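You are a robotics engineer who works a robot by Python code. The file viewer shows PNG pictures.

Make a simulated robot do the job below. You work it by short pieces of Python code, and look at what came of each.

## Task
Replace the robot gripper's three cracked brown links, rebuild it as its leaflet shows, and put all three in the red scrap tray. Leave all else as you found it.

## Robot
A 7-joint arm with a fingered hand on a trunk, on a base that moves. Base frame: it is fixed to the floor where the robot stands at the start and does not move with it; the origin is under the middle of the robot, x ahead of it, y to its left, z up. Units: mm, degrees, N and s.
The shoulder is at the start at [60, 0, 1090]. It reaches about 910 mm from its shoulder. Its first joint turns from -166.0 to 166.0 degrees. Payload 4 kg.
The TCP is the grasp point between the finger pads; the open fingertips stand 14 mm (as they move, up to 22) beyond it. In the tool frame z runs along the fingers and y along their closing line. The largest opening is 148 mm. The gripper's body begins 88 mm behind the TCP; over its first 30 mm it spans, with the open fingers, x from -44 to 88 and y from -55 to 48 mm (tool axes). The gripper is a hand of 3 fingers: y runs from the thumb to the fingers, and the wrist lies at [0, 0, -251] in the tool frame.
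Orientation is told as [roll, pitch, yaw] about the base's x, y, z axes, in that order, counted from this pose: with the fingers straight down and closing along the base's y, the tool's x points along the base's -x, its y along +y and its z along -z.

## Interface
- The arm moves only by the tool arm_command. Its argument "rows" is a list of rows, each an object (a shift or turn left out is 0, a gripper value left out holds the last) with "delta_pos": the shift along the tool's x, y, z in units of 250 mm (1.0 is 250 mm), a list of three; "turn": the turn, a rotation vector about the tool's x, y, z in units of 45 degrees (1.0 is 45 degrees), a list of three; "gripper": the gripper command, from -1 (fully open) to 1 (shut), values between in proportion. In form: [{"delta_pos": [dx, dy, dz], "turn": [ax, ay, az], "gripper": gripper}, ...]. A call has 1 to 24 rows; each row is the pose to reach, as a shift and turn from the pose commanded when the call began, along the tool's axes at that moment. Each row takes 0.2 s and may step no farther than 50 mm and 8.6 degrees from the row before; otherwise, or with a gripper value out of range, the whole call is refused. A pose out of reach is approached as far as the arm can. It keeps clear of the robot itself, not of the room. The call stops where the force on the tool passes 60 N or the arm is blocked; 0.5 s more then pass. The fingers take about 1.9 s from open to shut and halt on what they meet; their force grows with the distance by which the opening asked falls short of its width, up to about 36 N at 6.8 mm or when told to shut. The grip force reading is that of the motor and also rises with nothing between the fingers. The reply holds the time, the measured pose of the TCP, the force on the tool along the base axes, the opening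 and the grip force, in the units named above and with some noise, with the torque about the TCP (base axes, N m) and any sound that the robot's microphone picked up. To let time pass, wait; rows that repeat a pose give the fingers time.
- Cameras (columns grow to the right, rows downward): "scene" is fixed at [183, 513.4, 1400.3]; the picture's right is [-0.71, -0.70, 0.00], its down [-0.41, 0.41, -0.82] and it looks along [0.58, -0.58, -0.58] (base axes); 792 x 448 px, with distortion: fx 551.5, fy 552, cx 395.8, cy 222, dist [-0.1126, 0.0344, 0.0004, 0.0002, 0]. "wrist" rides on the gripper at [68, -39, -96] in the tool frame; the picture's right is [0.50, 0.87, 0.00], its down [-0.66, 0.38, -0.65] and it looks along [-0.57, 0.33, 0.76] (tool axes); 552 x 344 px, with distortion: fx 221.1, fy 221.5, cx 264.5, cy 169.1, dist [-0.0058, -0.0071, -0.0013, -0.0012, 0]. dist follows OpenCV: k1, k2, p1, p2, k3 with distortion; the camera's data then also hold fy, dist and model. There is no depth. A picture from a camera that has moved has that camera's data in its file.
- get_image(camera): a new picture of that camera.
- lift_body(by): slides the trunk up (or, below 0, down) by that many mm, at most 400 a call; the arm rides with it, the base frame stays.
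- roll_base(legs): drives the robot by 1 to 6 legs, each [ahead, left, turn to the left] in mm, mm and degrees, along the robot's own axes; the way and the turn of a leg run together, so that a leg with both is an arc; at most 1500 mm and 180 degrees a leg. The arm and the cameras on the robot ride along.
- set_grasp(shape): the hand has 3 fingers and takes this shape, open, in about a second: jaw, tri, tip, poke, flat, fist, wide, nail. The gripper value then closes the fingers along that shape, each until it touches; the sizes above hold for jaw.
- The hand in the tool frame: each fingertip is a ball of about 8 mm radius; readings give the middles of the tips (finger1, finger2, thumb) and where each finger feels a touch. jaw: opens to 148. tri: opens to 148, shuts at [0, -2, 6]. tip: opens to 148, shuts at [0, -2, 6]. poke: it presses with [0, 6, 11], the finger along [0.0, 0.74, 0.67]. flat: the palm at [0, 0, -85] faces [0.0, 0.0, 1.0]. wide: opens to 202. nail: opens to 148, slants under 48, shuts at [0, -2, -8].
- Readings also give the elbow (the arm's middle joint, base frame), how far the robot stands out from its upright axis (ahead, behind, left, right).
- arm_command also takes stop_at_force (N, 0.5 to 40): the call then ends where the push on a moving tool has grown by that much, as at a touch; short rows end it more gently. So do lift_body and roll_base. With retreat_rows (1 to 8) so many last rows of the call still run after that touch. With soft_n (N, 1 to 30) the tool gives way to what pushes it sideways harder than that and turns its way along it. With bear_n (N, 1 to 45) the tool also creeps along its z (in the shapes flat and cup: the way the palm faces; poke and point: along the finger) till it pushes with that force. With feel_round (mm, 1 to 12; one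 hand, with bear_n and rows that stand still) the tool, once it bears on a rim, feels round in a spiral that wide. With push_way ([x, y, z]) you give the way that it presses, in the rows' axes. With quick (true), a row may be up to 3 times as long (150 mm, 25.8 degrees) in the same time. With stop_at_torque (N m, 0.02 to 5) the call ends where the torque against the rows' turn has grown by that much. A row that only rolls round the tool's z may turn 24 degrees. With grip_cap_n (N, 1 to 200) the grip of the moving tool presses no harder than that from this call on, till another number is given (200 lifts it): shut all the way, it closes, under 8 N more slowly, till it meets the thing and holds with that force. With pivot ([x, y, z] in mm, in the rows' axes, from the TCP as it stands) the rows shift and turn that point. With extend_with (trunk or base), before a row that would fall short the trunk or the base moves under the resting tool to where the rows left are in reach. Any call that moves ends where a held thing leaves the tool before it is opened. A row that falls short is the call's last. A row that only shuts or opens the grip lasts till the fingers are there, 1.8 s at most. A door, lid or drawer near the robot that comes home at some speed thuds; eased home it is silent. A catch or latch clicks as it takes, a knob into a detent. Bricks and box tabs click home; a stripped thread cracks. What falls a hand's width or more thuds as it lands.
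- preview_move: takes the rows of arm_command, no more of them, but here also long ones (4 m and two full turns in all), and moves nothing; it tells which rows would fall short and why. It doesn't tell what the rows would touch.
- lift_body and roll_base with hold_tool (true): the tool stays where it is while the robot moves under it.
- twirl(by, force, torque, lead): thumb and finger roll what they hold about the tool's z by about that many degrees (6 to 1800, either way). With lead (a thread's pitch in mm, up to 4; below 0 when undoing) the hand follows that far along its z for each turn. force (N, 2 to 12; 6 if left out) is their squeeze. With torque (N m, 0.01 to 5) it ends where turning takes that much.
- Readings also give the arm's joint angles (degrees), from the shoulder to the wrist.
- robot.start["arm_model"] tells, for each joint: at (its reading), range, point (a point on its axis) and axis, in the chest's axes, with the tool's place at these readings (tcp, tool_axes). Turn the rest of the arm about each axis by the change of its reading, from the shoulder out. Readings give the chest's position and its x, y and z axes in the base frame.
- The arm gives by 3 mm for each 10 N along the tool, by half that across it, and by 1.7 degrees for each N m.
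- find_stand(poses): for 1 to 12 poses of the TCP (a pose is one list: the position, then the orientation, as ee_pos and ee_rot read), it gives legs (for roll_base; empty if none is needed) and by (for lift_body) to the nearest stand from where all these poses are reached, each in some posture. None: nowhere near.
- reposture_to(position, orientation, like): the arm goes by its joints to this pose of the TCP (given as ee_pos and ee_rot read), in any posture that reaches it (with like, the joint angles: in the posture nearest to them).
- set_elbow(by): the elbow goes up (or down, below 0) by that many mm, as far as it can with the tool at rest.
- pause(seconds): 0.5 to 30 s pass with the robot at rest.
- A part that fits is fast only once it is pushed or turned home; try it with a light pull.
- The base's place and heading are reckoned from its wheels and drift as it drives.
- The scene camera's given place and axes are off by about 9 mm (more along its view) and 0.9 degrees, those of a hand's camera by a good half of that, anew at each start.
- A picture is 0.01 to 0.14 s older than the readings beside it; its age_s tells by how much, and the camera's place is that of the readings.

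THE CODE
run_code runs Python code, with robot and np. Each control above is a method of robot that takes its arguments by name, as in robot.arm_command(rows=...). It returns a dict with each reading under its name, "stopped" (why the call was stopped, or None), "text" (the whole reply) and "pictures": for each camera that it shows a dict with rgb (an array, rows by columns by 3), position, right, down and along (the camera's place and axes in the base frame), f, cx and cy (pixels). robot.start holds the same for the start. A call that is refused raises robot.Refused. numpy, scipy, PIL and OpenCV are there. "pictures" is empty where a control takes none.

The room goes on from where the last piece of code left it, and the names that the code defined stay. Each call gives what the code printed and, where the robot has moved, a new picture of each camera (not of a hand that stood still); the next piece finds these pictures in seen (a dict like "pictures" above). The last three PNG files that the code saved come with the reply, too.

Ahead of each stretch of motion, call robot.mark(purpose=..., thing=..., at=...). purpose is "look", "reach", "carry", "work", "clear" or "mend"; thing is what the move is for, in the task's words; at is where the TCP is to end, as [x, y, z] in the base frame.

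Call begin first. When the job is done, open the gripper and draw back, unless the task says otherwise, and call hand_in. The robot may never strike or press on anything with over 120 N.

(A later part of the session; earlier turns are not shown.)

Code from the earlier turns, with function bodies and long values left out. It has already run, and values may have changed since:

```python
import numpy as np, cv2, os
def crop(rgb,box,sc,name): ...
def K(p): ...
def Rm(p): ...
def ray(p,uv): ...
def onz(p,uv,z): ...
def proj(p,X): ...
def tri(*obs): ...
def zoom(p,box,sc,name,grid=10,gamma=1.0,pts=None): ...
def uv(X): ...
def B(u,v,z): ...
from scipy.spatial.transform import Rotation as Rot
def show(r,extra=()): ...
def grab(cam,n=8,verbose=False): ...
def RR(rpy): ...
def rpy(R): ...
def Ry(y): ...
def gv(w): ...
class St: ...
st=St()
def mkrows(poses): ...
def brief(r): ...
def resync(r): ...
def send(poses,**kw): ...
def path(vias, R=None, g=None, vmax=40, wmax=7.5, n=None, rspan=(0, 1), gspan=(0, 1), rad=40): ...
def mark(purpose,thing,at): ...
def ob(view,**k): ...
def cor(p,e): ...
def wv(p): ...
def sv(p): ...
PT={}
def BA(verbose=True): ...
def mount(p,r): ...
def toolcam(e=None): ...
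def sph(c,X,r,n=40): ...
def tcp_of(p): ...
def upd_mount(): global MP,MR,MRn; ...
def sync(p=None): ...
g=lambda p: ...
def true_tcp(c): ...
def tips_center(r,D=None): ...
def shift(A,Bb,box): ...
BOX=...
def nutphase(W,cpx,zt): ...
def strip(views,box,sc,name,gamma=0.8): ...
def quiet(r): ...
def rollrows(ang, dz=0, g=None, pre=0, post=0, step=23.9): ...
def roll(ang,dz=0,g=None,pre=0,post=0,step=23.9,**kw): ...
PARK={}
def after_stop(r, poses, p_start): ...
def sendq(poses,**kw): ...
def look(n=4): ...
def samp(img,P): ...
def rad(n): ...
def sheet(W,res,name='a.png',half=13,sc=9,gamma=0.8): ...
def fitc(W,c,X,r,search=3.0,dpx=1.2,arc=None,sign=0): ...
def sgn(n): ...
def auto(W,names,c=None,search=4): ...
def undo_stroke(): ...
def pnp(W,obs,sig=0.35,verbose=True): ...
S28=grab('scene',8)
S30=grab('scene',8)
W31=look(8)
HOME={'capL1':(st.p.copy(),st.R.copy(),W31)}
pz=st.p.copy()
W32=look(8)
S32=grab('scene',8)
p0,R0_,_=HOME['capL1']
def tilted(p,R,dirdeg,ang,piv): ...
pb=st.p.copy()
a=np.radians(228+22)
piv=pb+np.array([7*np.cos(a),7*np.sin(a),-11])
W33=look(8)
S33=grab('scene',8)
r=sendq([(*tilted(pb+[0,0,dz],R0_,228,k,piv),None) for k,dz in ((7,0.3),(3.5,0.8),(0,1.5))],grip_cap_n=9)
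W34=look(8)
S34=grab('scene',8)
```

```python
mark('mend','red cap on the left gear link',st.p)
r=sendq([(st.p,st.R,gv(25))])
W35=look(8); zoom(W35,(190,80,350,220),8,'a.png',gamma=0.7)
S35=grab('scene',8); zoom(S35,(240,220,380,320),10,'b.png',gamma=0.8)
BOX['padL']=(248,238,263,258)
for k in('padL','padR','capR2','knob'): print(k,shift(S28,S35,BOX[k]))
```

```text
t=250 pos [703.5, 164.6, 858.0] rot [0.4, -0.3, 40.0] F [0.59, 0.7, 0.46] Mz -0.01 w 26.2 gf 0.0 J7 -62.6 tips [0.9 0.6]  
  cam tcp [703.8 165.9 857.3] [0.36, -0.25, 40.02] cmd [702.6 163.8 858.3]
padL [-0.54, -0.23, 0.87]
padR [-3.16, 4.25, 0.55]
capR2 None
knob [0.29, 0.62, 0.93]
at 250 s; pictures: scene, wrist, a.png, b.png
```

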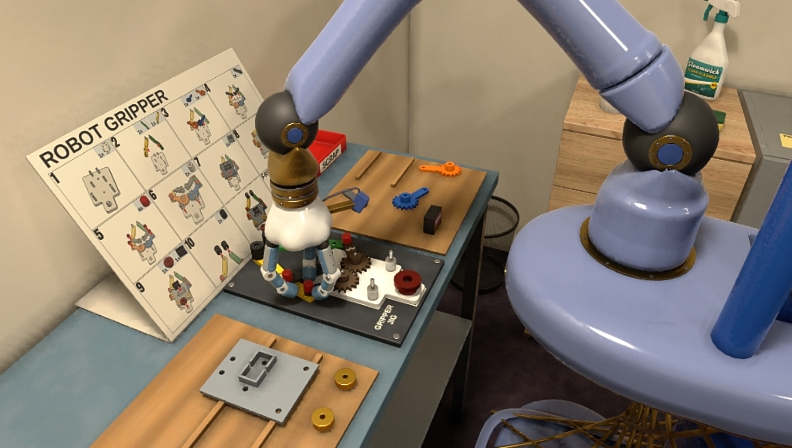

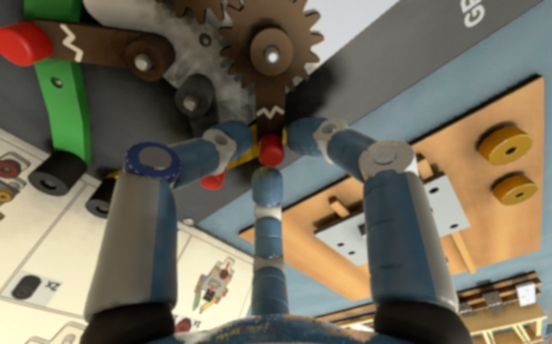

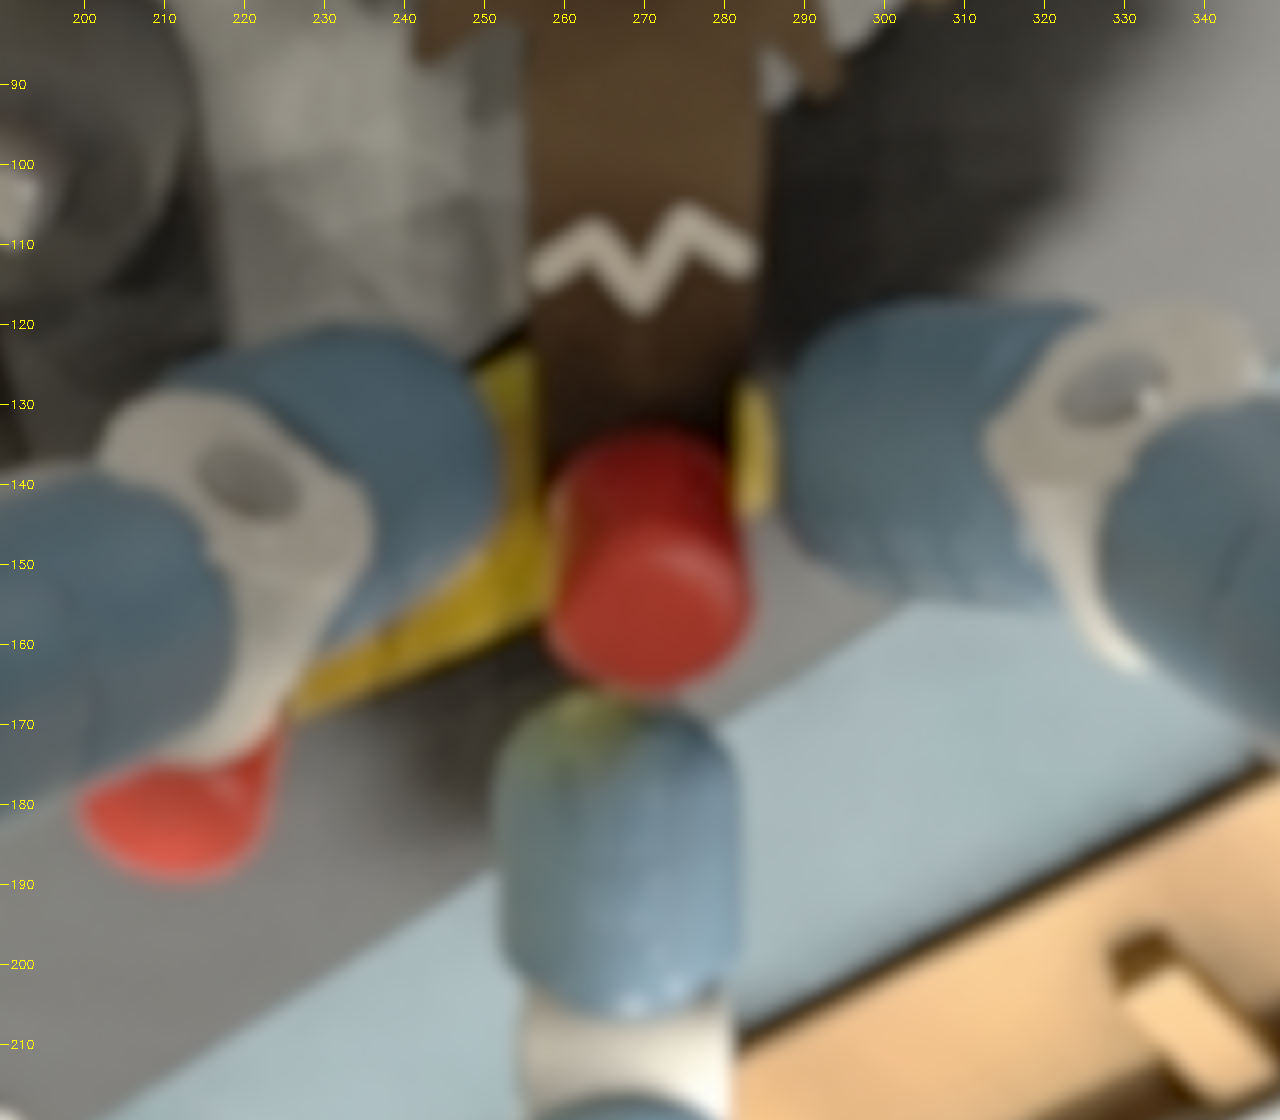

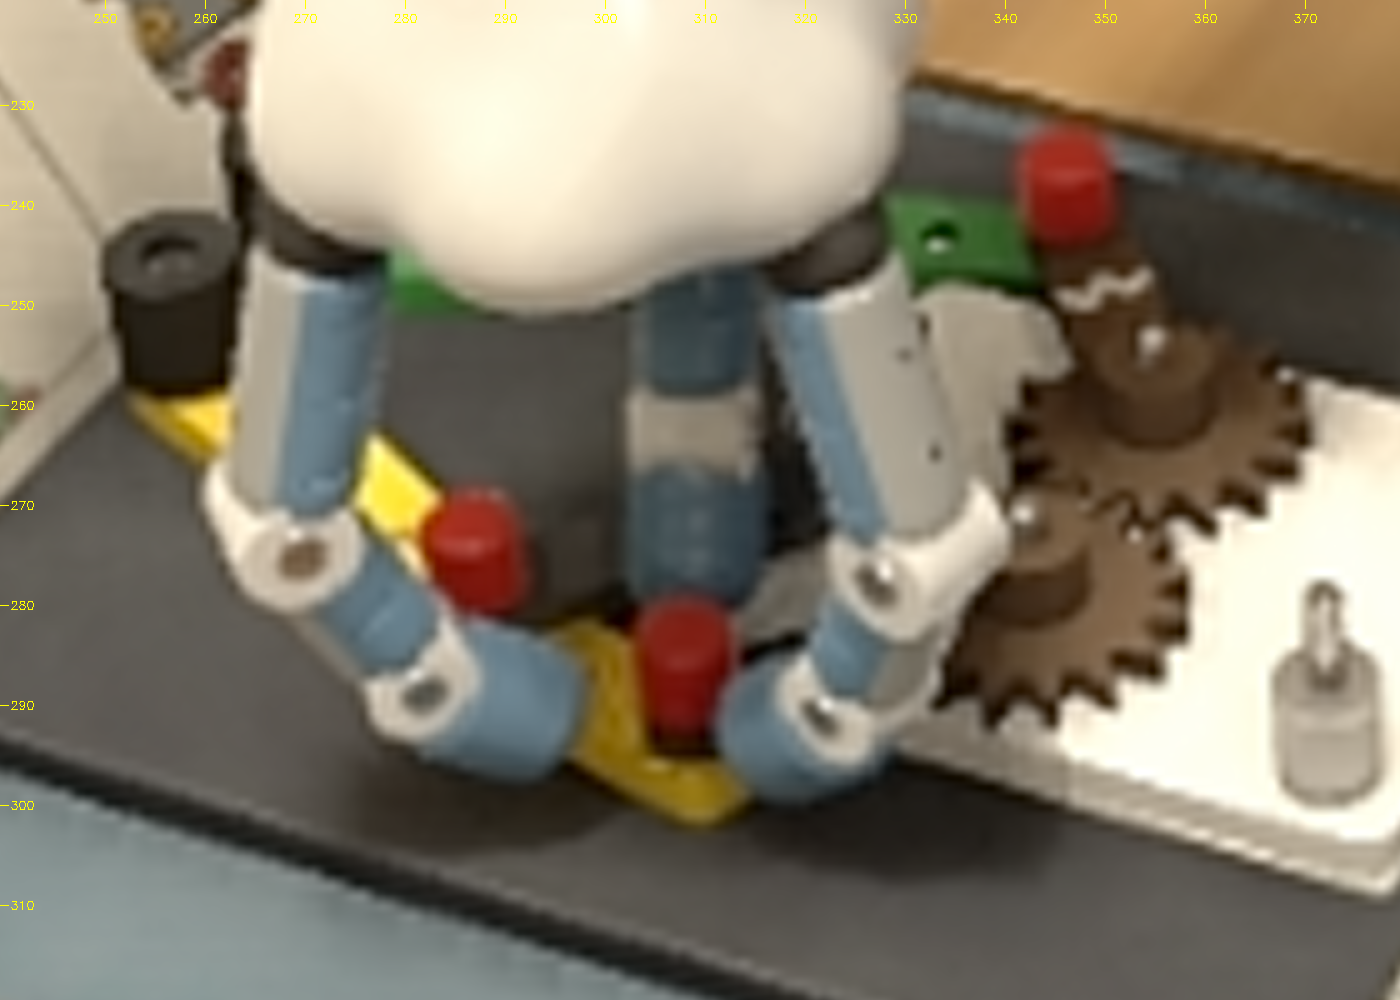

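```python
t=toolcam(); X=onz(t,(270.4,156.2),-0.5); print(X)
d=st.R@np.array([X[0],X[1]+1.0,0.8]); print(d)
r=sendq([(st.p+d,st.R,gv(19)),(st.p+d,st.R,1.0),(st.p+d,st.R,1.0)],grip_cap_n=6); print(r['fingertips'],r.get('touch'))
HOME['capL1']=(st.p.copy(),st.R.copy())
mark('carry','red cap on the left gear link',B(785,-2,838))
pz=st.p.copy()
r=sendq([(pz+[0,0,k],st.R,None) for k in (1.5,3.5,6)],stop_at_force=2.0); print(r['fingertips'],r.get('touch'))
W36=look(8); zoom(W36,(190,80,350,220),8,'a.png',gamma=0.7)
S36=grab('scene',8); zoom(S36,(240,220,380,320),10,'b.png',gamma=0.8)
```

```text
[ 1.   0.6 -0.5]
[-1.8  0.6 -0.8]
  t=252 pos [700.7, 165.8, 856.5] rot [0.4, -0.3, 40.0] F [-0.16, 0.38, 0.07] Mz -0.02 w 14.3 gf 5.8 J7 -62.1 tips [ 0.5 -4.3]  
[[10.3, 4.5, 5.1], [-9.0, 4.8, 6.3], [-1.1, -17.3, 6.0]] [[5.9, 0.8, 6.3], [-4.6, 1.5, 6.1], [0.7, -12.5, 6.2]]
  t=253 pos [700.2, 166.1, 861.9] rot [0.4, -0.3, 40.0] F [0.0, 0.4, 0.8] Mz 0.0 w 14.8 gf 6.2 J7 -62.4 tips [ 0.6 -4.3]  
[[8.2, 6.3, 4.7], [-8.7, 4.9, 4.8], [-0.5, -17.3, 5.1]] [[4.8, 1.1, 4.8], [-4.6, 0.1, 4.5], [1.2, -11.3, 4.8]]
  cam tcp [700.5 166.7 861.5] [0.46, -0.28, 39.95] cmd [700.8 164.4 863.5]
at 253 s; pictures: scene, wrist, a.png, b.png
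```

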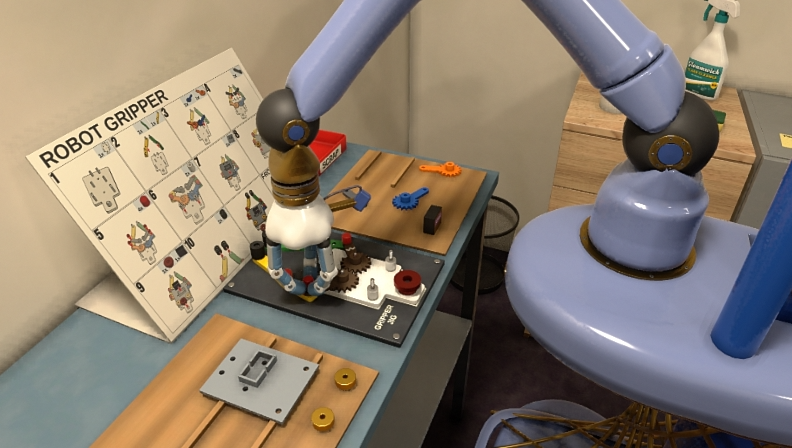

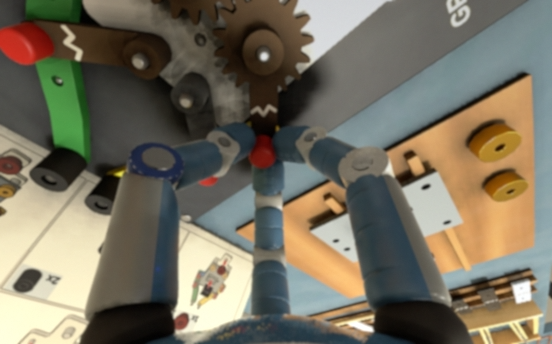

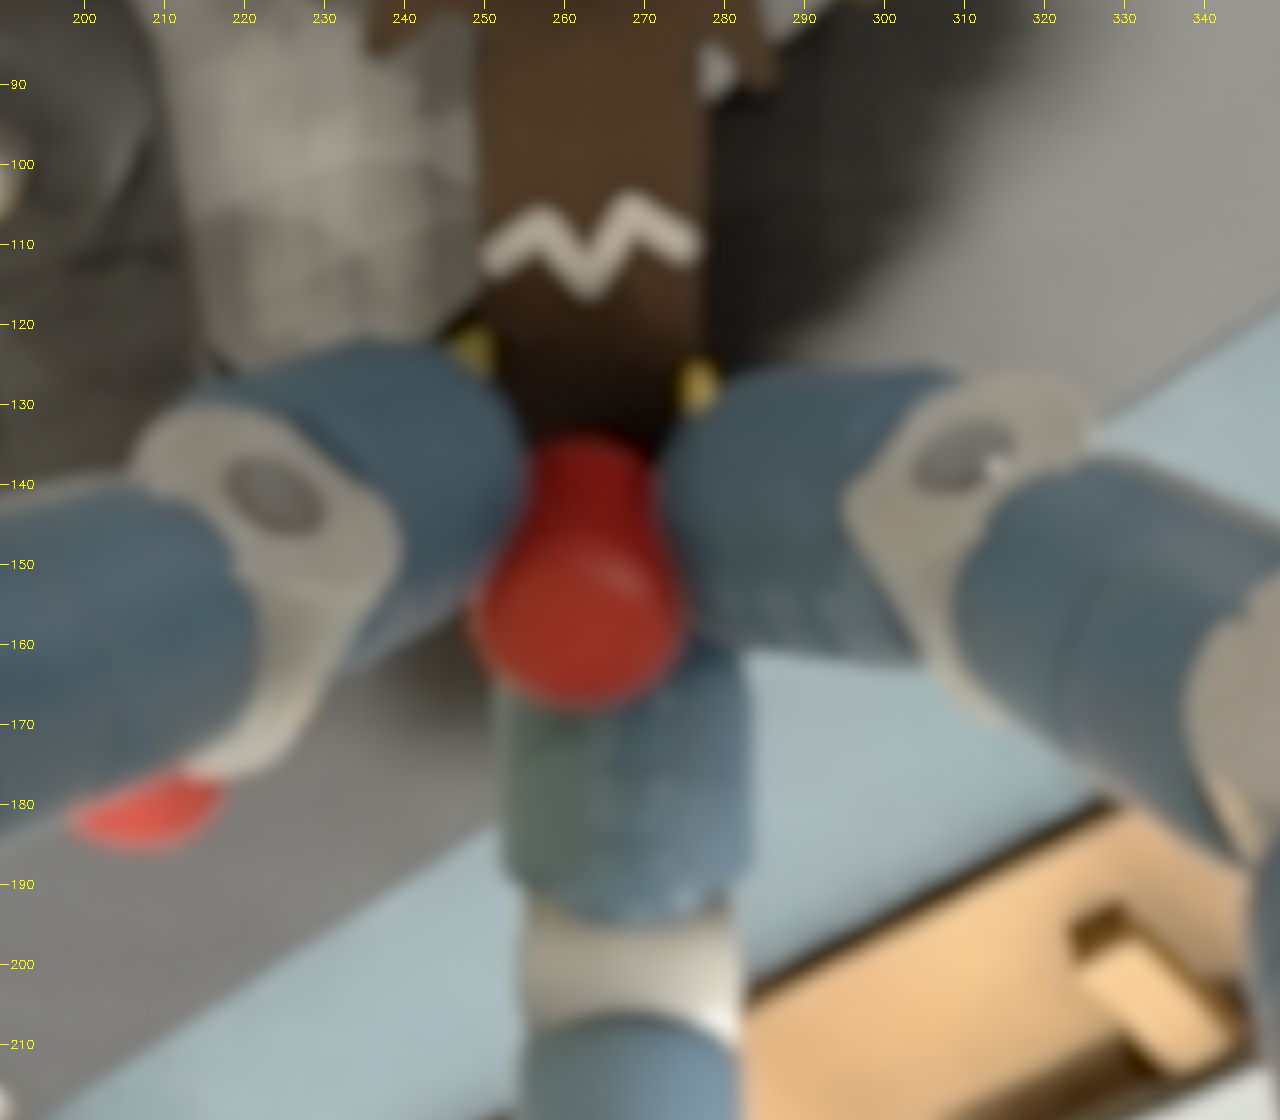

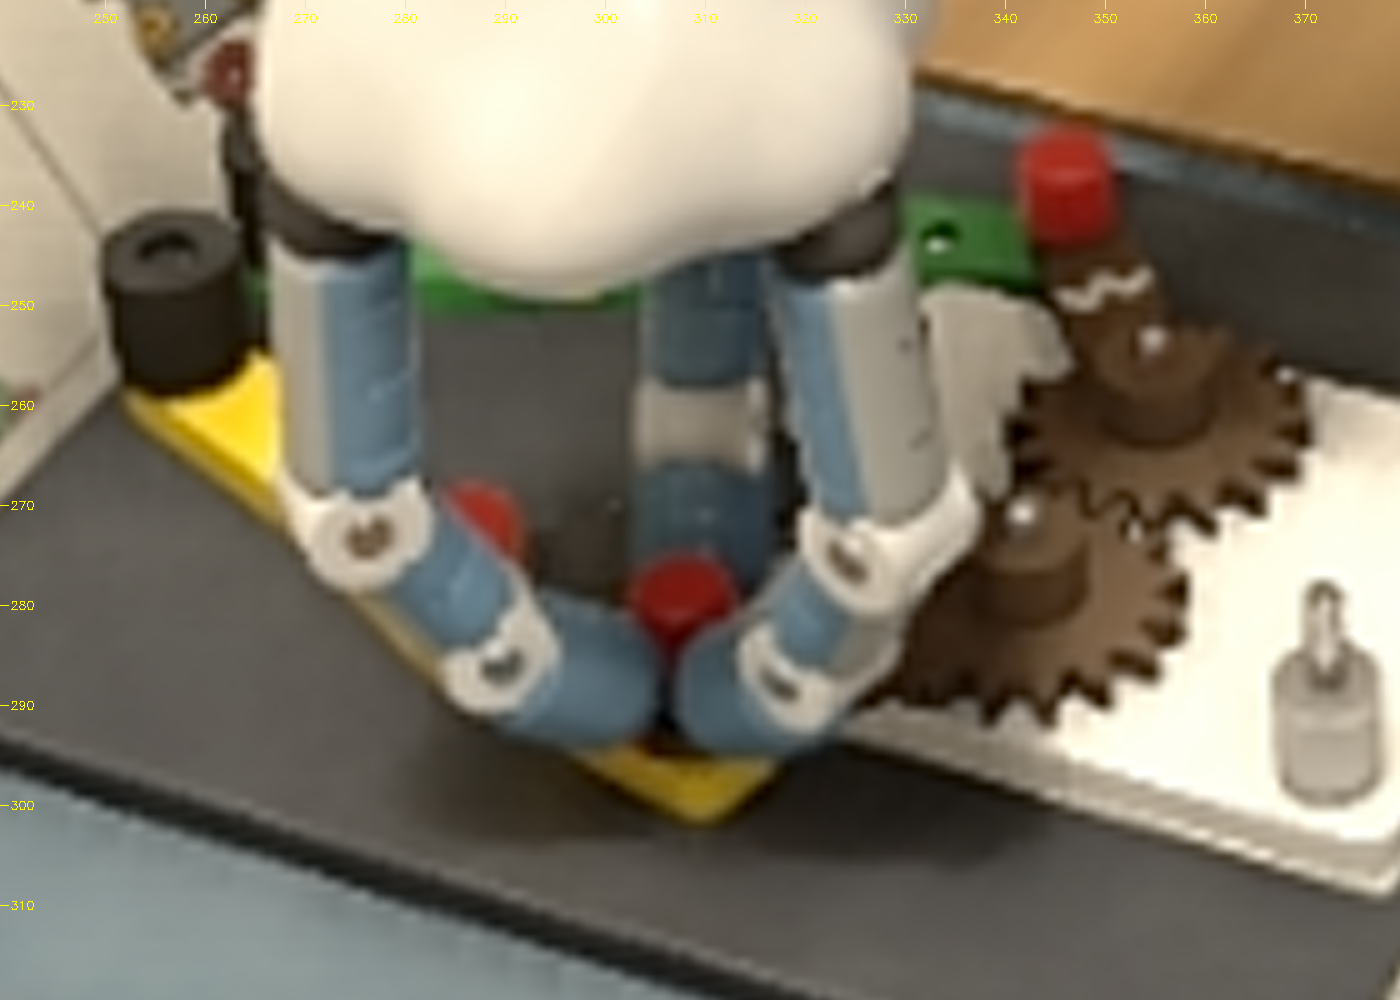

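```python
r=sendq(path([st.p+[0,0,18]],n=4),stop_at_force=3.0)
W37=look(8); zoom(W37,(190,80,350,220),8,'a.png',gamma=0.7)
if not r['stopped']:
    pk=B(797,-4,842.5)
    r=sendq(path([st.p+[0,0,8],pk+[0,0,46],pk+[0,0,6]],n=9,rad=25))
    r=sendq(path([pk+[0,0,-4]],n=4),stop_at_force=2.0); print(r['fingertips'],r.get('touch'))
    W38=look(8); zoom(W38,(190,80,350,220),8,'b.png',gamma=0.7)
    S38=grab('scene',8); zoom(S38,(200,220,380,360),8,'c.png',gamma=0.8)
```

```text
t=254 pos [700.0, 165.4, 879.6] rot [0.4, -0.3, 40.0] F [-0.2, 0.7, -0.6] Mz -0.04 w 13.7 gf 5.6 J7 -63.4 tips [ 0.9 -4.5]  
  cam tcp [701.2 165.7 879.7] [0.45, -0.32, 40.07] cmd [700.8 164.4 881.5]
  t=257 pos [740.3, 295.8, 849.1] rot [0.3, 0.0, 40.1] F [0.7, -0.5, -0.1] Mz 0.0 w 13.7 gf 6.2 J7 -63.0 tips [ 0.1 -4.3]  
  t=258 pos [740.9, 297.0, 841.6] rot [0.3, -0.1, 40.1] F [-0.1, 0.2, 1.7] Mz 0.02 w 14.0 gf 6.1 J7 -62.9 tips [ 0.1 -4.3]  stopped in row 4: the force on the tool changed by as much as was asked; the commanded pose now lies on the ro
[[7.2, 4.3, 3.9], [-6.9, 4.3, 3.7], [1.1, -15.4, 5.4]] [[4.8, 1.5, 4.2], [-3.2, 1.2, 4.4], [-0.3, -12.8, 6.1]]
  cam tcp [740.5 296.  840.4] [0.22, 0.06, 39.97] cmd [740.5 294.9 841.6]
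at 258 s; pictures: scene, wrist, a.png, b.png, c.png
```

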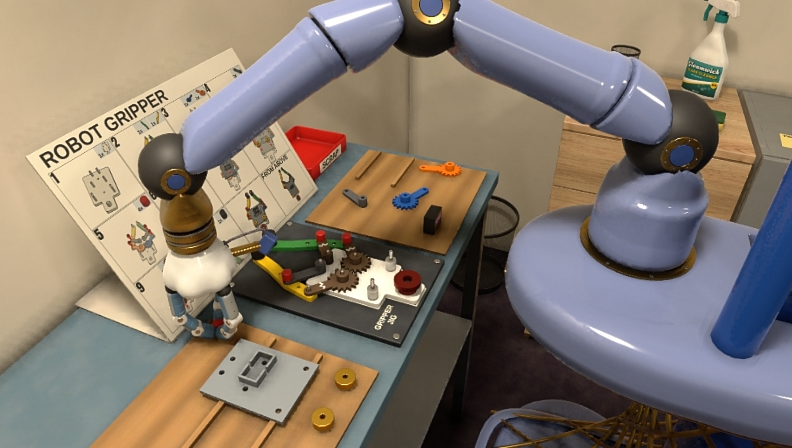

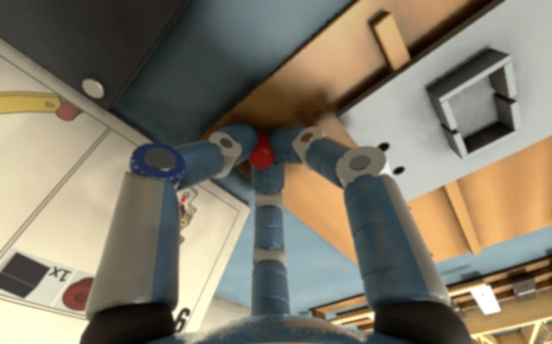

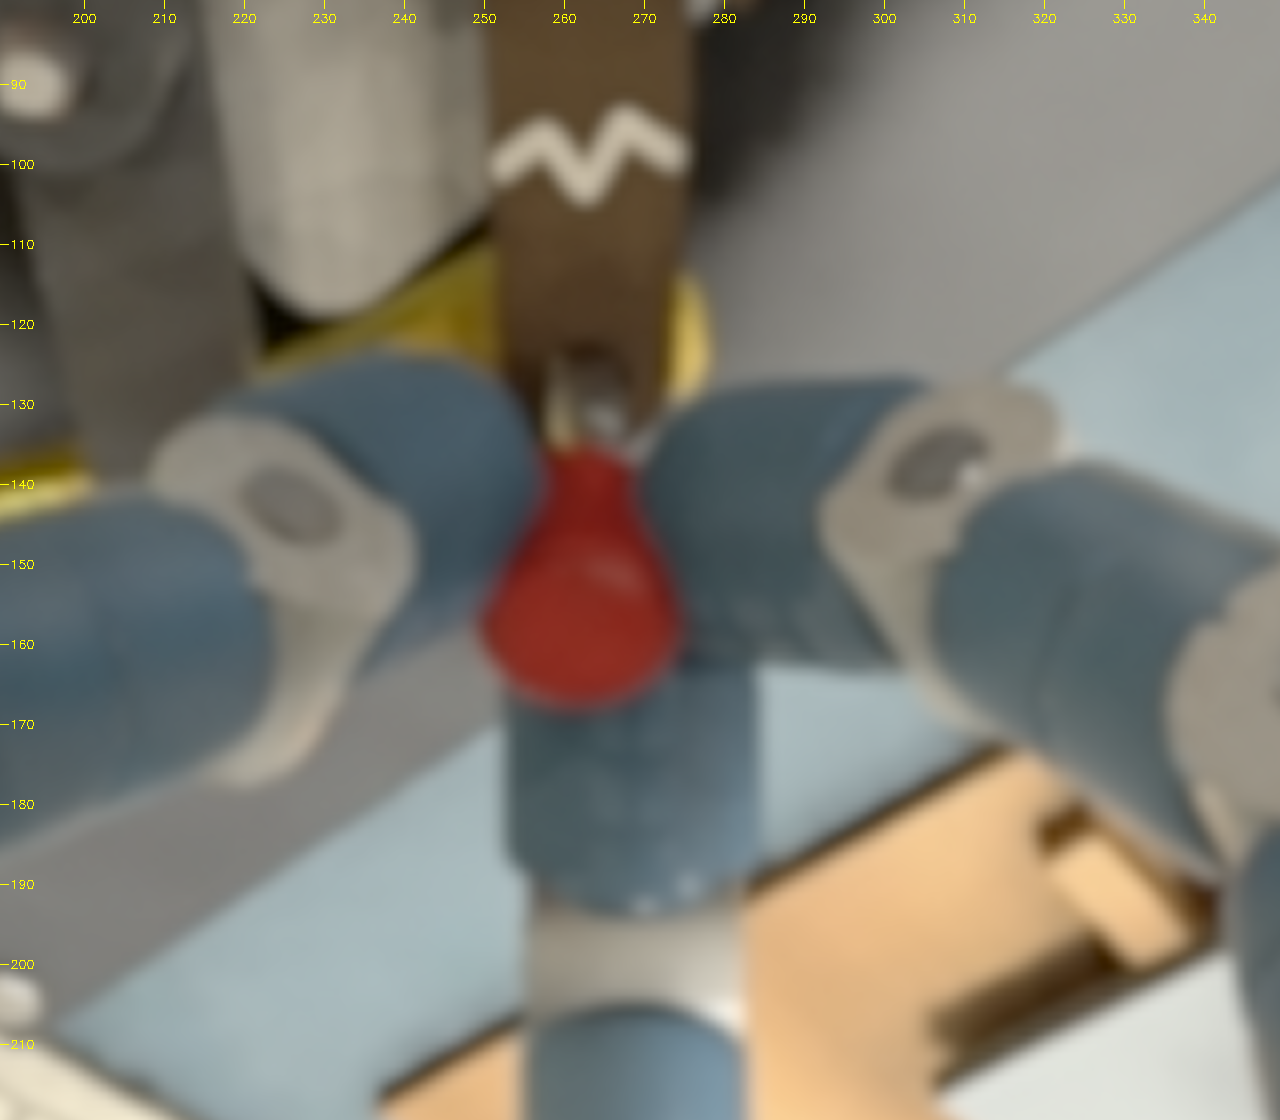

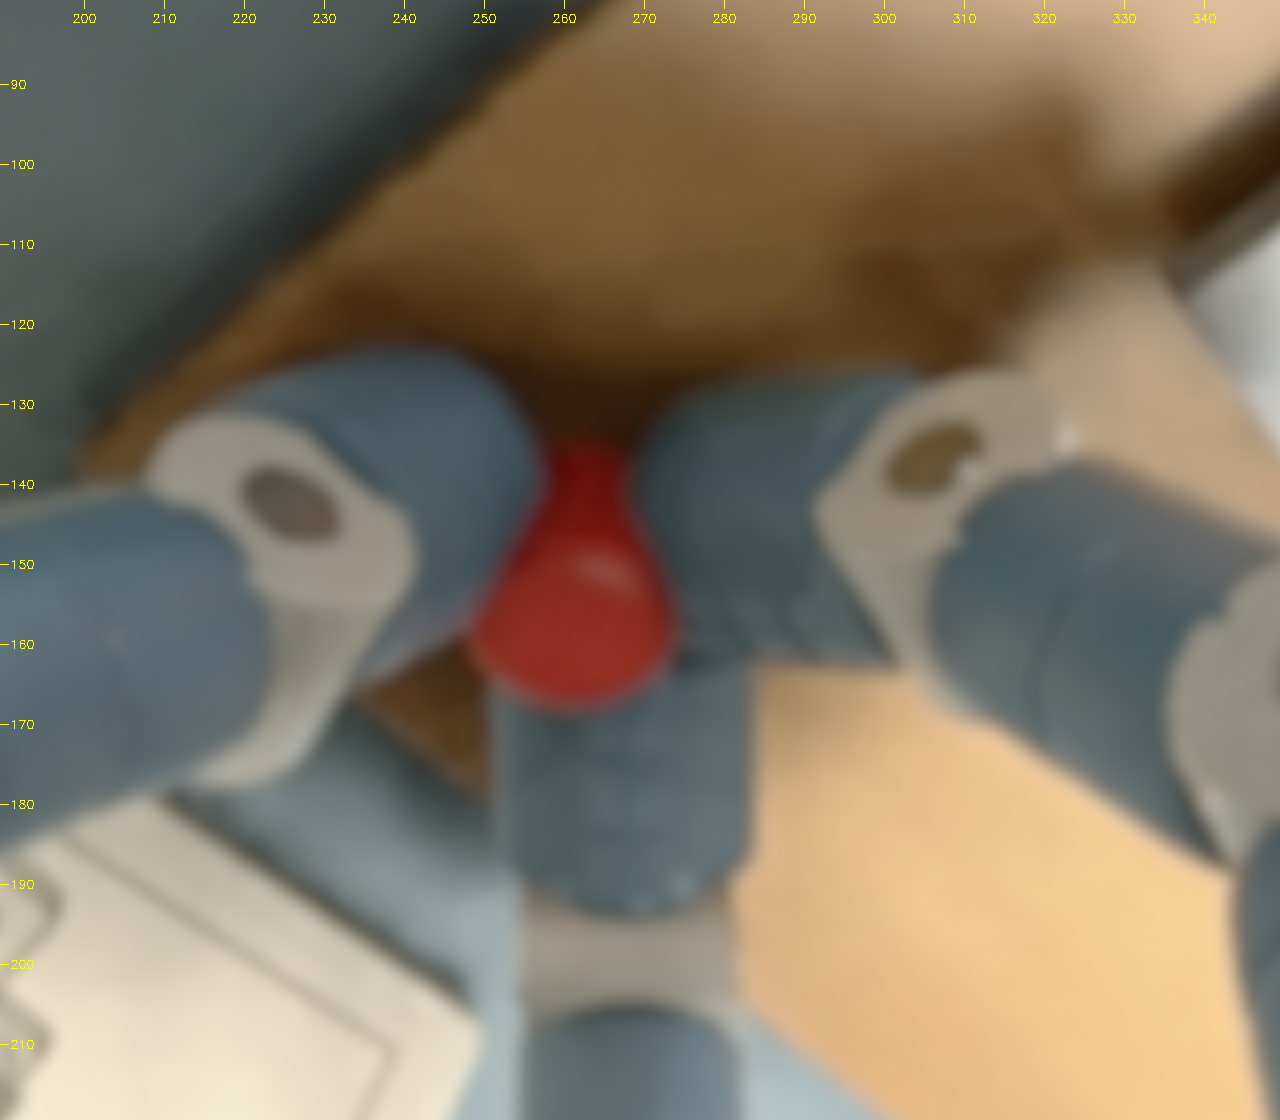

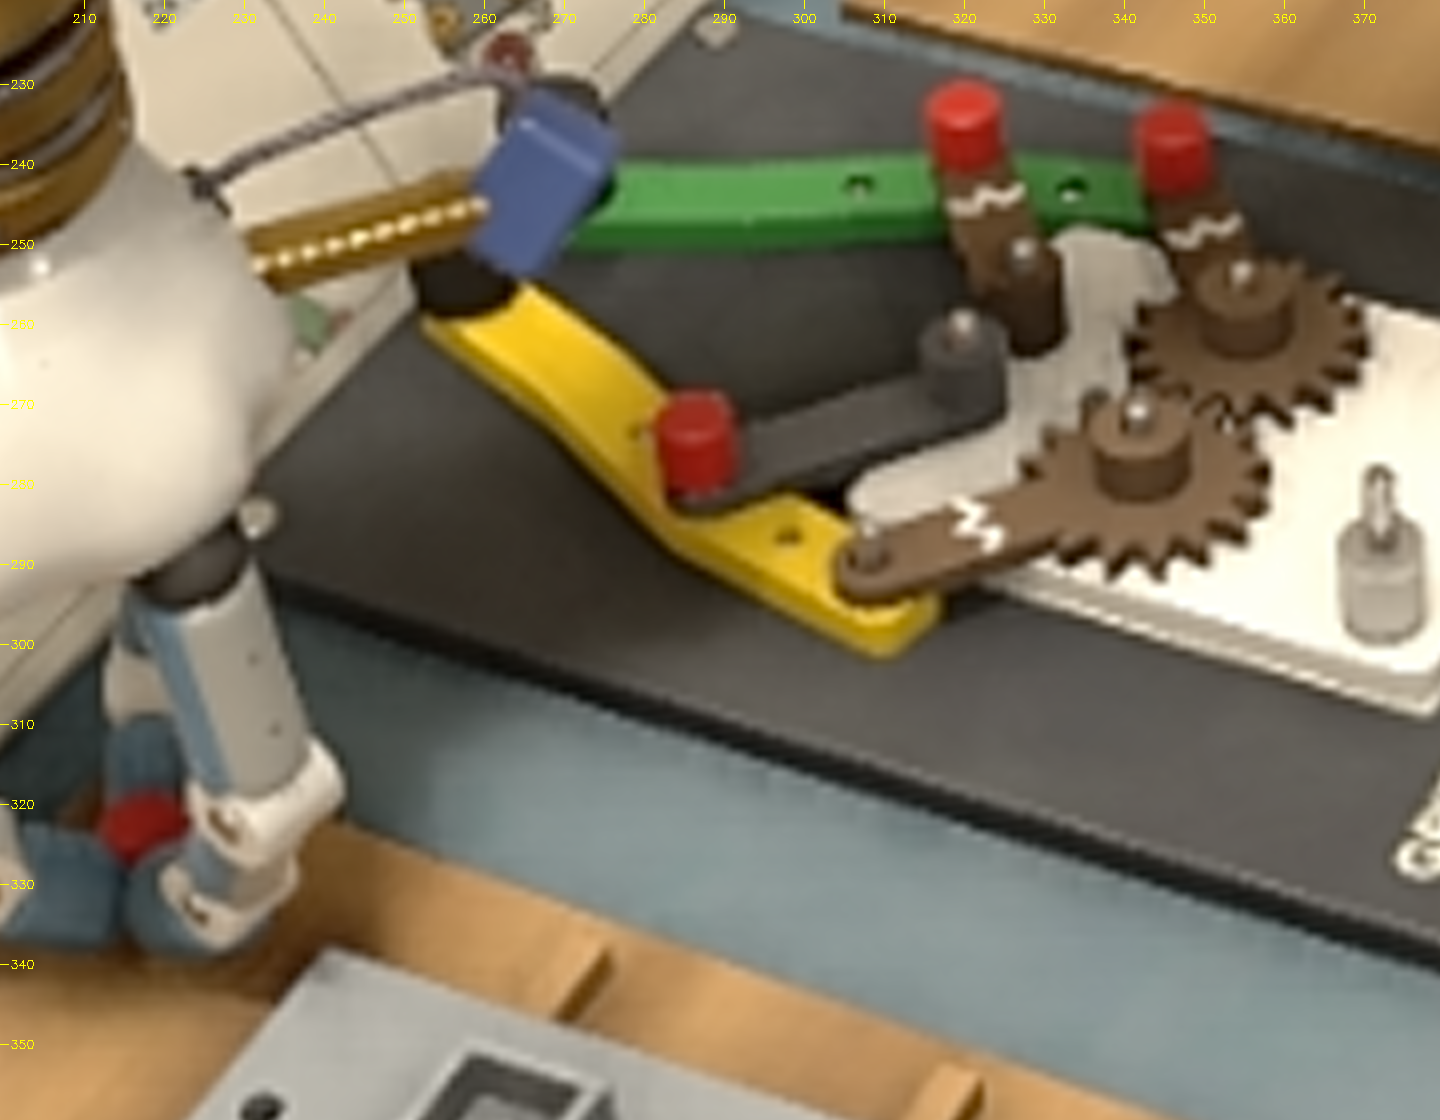

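```python
PARK['capL1']=(st.p.copy(),st.R.copy())
mark('clear','red cap',st.p+[0,0,30])
r=sendq([(st.p,st.R,gv(19)),(st.p+[0,0,1],st.R,gv(26))])
pc=np.array([*PT['capR1'][:2],880]); mark('reach','red cap on the right gear link',[pc[0],pc[1],856.5])
r=sendq(path([st.p+[0,0,52],pc+[0,0,16],pc],R=Ry(62),n=12,rspan=(0.15,0.95),rad=26)); st.yaw=62
W39=look(8); zoom(W39,(100,0,450,270),4.4,'a.png',gamma=0.7)
S39=grab('scene',8); zoom(S39,(190,290,290,360),8,'b.png',gamma=0.8)
R39=auto(W39,['capR1','capR2','scr_nr']); sheet(W39,R39,'c.png')
```

```text
t=259 pos [740.5, 298.5, 841.3] rot [0.3, -0.1, 40.1] F [-0.4, -0.7, 0.2] Mz 0.02 w 28.2 gf 0.1 J7 -62.9 tips [-0. -4.]  
  t=262 pos [745.7, 50.3, 874.4] rot [0.5, -0.1, 62.1] F [0.1, -0.6, 0.0] Mz -0.01 w 26.0 gf 0.2 J7 -97.1 tips [ 0.5 -0.8]  
  cam tcp [745.2  49.3 875.1] [0.46, -0.04, 62.09] cmd [746.4  49.5 880. ]
at 262 s; pictures: scene, wrist, a.png, b.png, c.png
```

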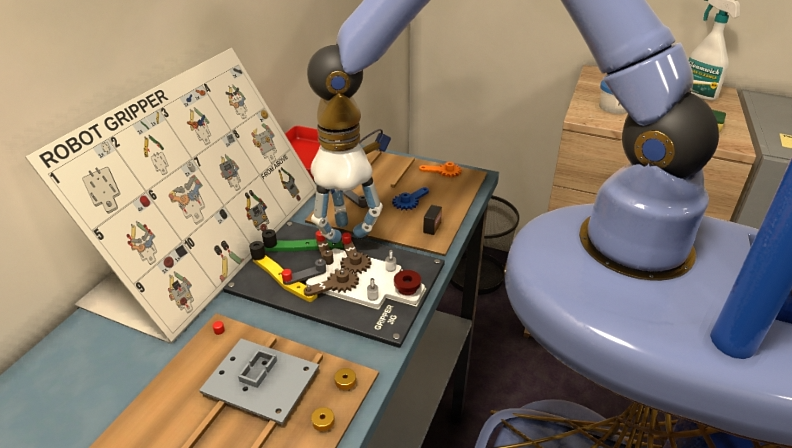

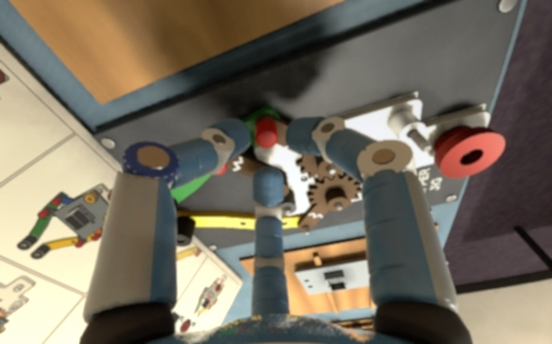

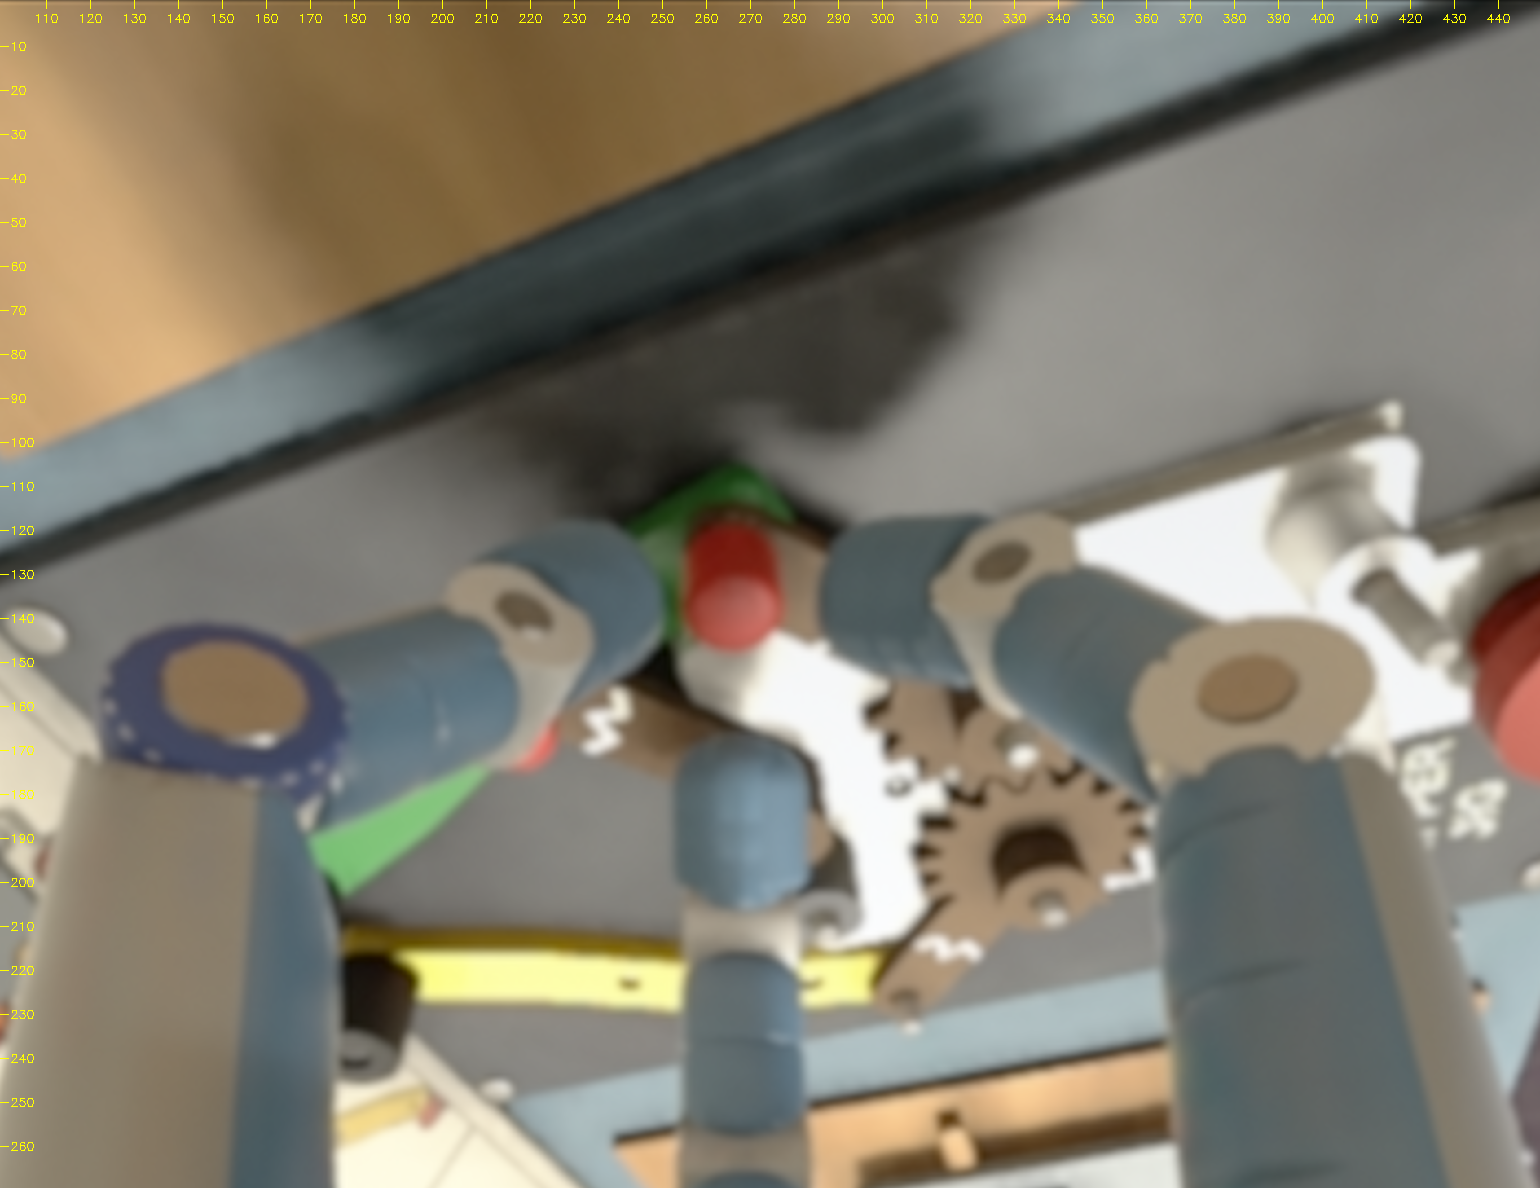

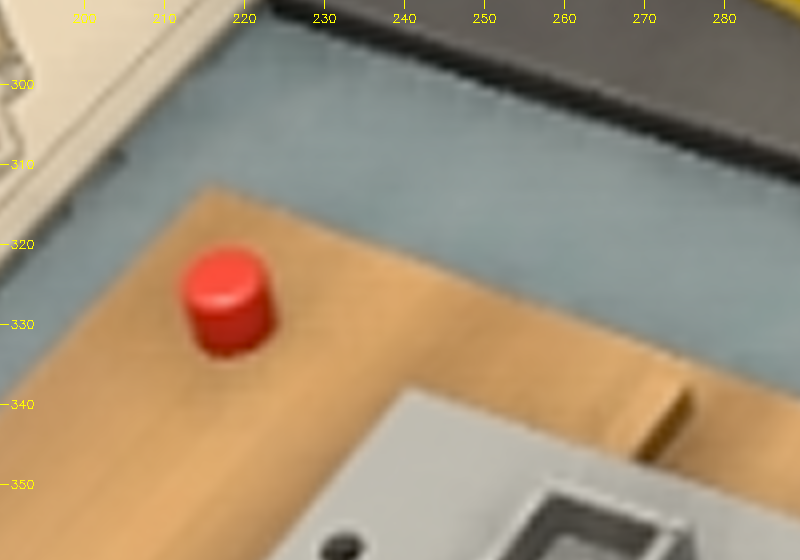

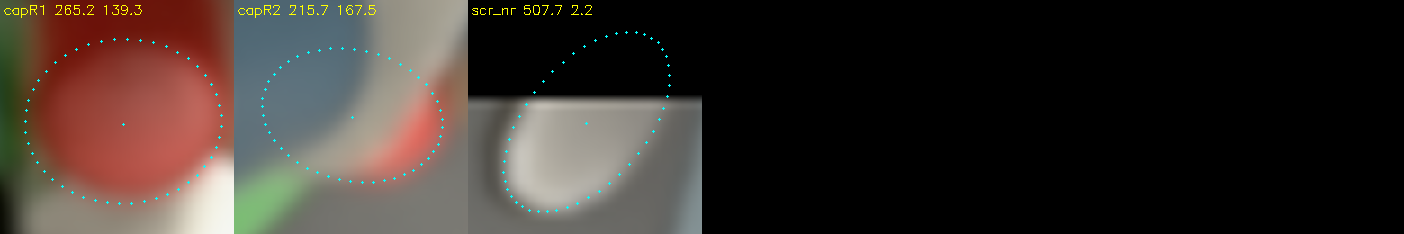

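```python
def est(W):
    p,R=tcp_of(W); rd=W['rd']; return (p+np.array(rd['ee_pos']))/2, Rot.from_matrix([R,RR(rd['ee_rot'])]).mean().as_matrix()
def setcmd(p,R): st.p=np.array(p,float).copy(); st.R=R.copy()
c39,p,R=pnp(W39,{'capR1':(266.1,139.2),'scr_fr':(107.7,143),'scr_fl':(212.5,247),'bR_fl':(102,103.5)}); print(est(W39)[0])
setcmd(p,R)
def gripxy(X,R,off=(0,-1.0)): return np.array(X[:2])-(R@np.array([off[0],off[1],0]))[:2]
Xc=onz(c39,(266.1,139.2),857.7); tgt=np.array([*gripxy(Xc,Ry(62)),856.6]); print(tgt-p)
r=sendq(path([tgt],R=Ry(62),n=4),stop_at_force=2.5)
W40=look(4); print(onz(toolcam(),(268,157),-1))
zoom(W40,(190,80,350,220),8,'a.png',gamma=0.7)
```

```text
pnp tcp [745.26, 49.25, 875.88] [0.45, -0.09, 62.1] res {'capR1': [0.1, -0.1], 'scr_fr': [0.6, -0.6], 'scr_fl': [-0.1, 0.2], 'bR_fl': [-1.7, 0.9]}
[745.4  49.8 874.7]
[  0.3   0.8 -19.3]
  t=264 pos [748.4, 51.3, 857.2] rot [-0.1, 0.2, 61.9] F [-0.7, 0.4, -0.3] Mz 0.01 w 26.0 gf 0.2 J7 -95.0 tips [ 0.5 -0.8]  
  cam tcp [747.2  51.1 856. ] [-0.12, 0.09, 62.0] cmd [745.5  50.  856.6]
[ 0.2 -0.5 -1. ]
at 264 s; pictures: scene, wrist, a.png
```

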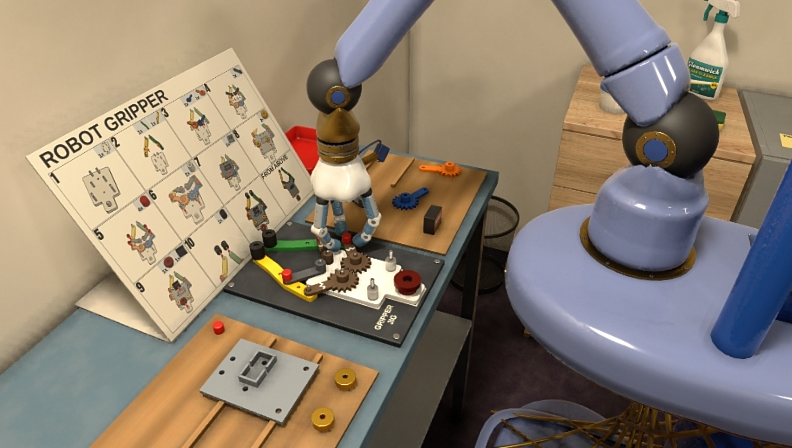

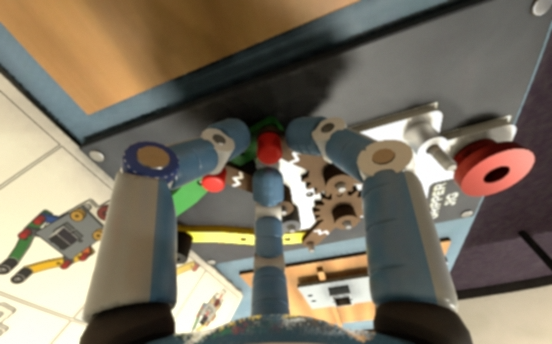

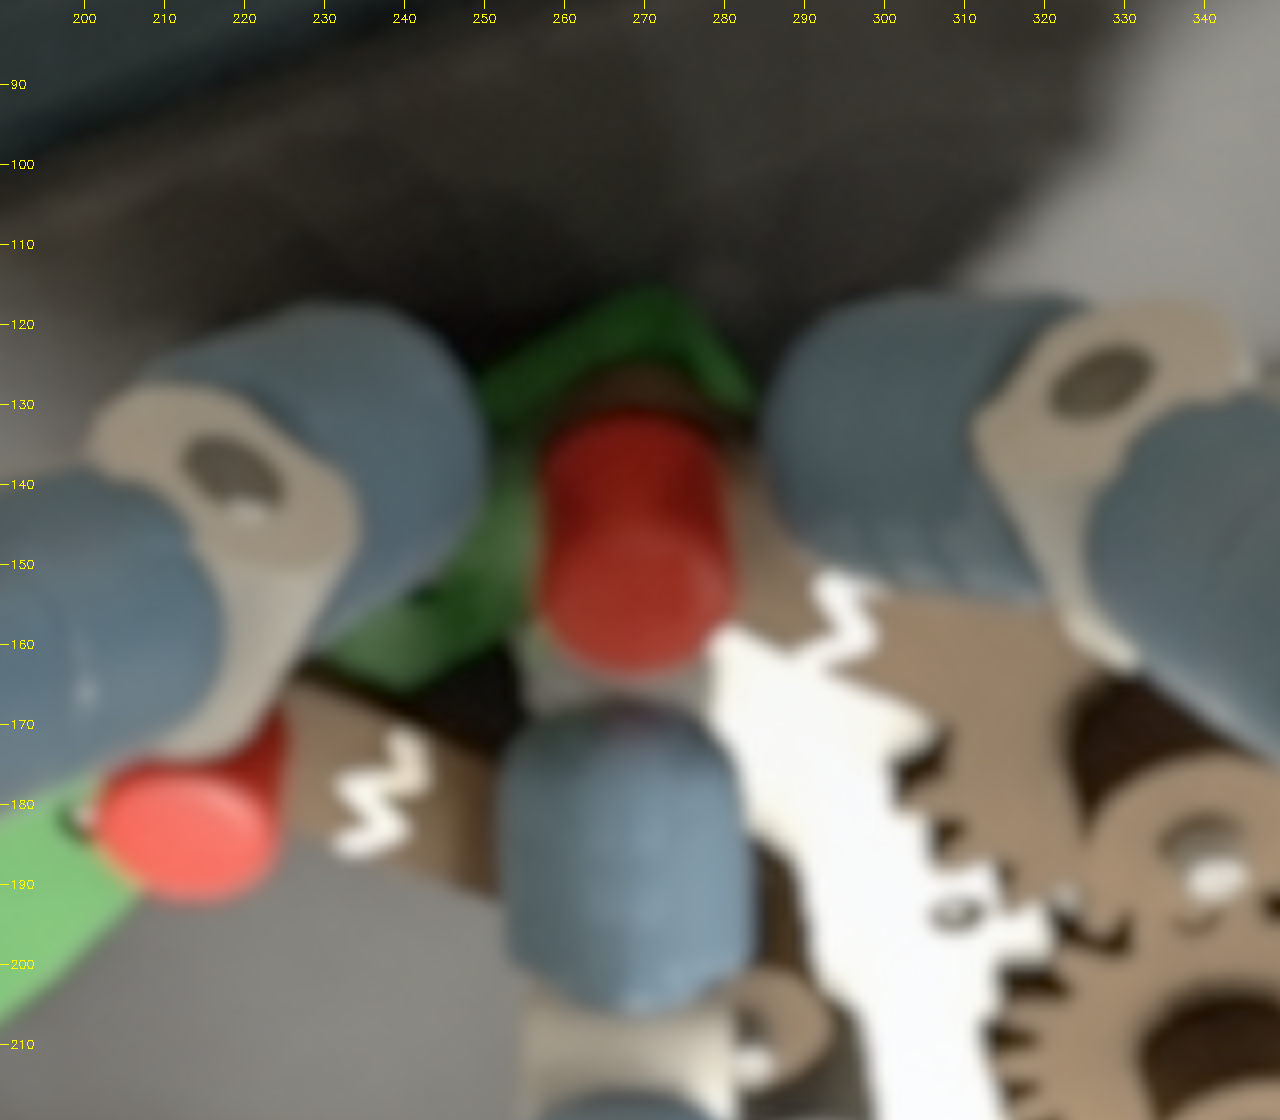

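```python
X=onz(toolcam(),(268.7,154.3),-1.0); print(X)
d=st.R@np.array([0.7*X[0],0.7*(X[1]+1.0),0.3])
r=sendq([(st.p+d,st.R,gv(19)),(st.p+d,st.R,1.0),(st.p+d,st.R,1.0)],grip_cap_n=9); print(r['fingertips'],r.get('touch'))
def rock(dirdeg,steps,press=0.8):
    a=np.radians(dirdeg+22); piv=st.pb+np.array([7*np.cos(a),7*np.sin(a),-11.5])
    r=sendq([(*tilted(st.pb+[0,0,-press if k else 0],st.Rb,dirdeg,k,piv),None) for k in steps]); print(r['fingertips'],r.get('touch'),r['moment']); return r
st.pb=st.p.copy(); st.Rb=st.R.copy(); HOME['capR1']=(st.p.copy(),st.R.copy())
mark('work','red cap on the right gear link',st.p)
r=rock(15,(2,4,6))
W41=look(4); zoom(W41,(190,80,350,220),8,'a.png',gamma=0.7)
S41=grab('scene',4); zoom(S41,(250,200,390,300),10,'b.png',gamma=0.8)
```

```text
[ 2.  -1.2 -1. ]
  t=265 pos [746.2, 49.0, 855.1] rot [-0.1, 0.2, 61.9] F [0.72, -0.3, 0.79] Mz 0.02 w 10.7 gf 5.9 J7 -95.2 tips [0.7 1.1]  
[[12.7, 5.6, 6.3], [-11.0, 6.2, 5.6], [-0.5, -11.6, 4.8]] [[7.9, 8.3, 13.3], [-6.6, 7.6, 12.9], [0.2, -7.4, 5.4]]
  t=266 pos [747.7, 49.8, 856.5] rot [2.2, 5.6, 62.0] F [0.7, 0.2, -0.3] Mz 0.03 w 11.2 gf 5.7 J7 -97.1 tips [0.9 1. ]  
[[12.7, 5.6, 6.3], [-10.9, 5.6, 5.5], [-0.5, -11.6, 4.8]] [[8.2, 7.1, 9.9], [-7.2, 6.8, 10.6], [0.0, -5.8, 5.8]] [0.01, -0.01, 0.03]
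  cam tcp [747.4  49.3 857.7] [2.38, 5.49, 62.09] cmd [745.9  49.4 856.2]
at 266 s; pictures: scene, wrist, a.png, b.png
```

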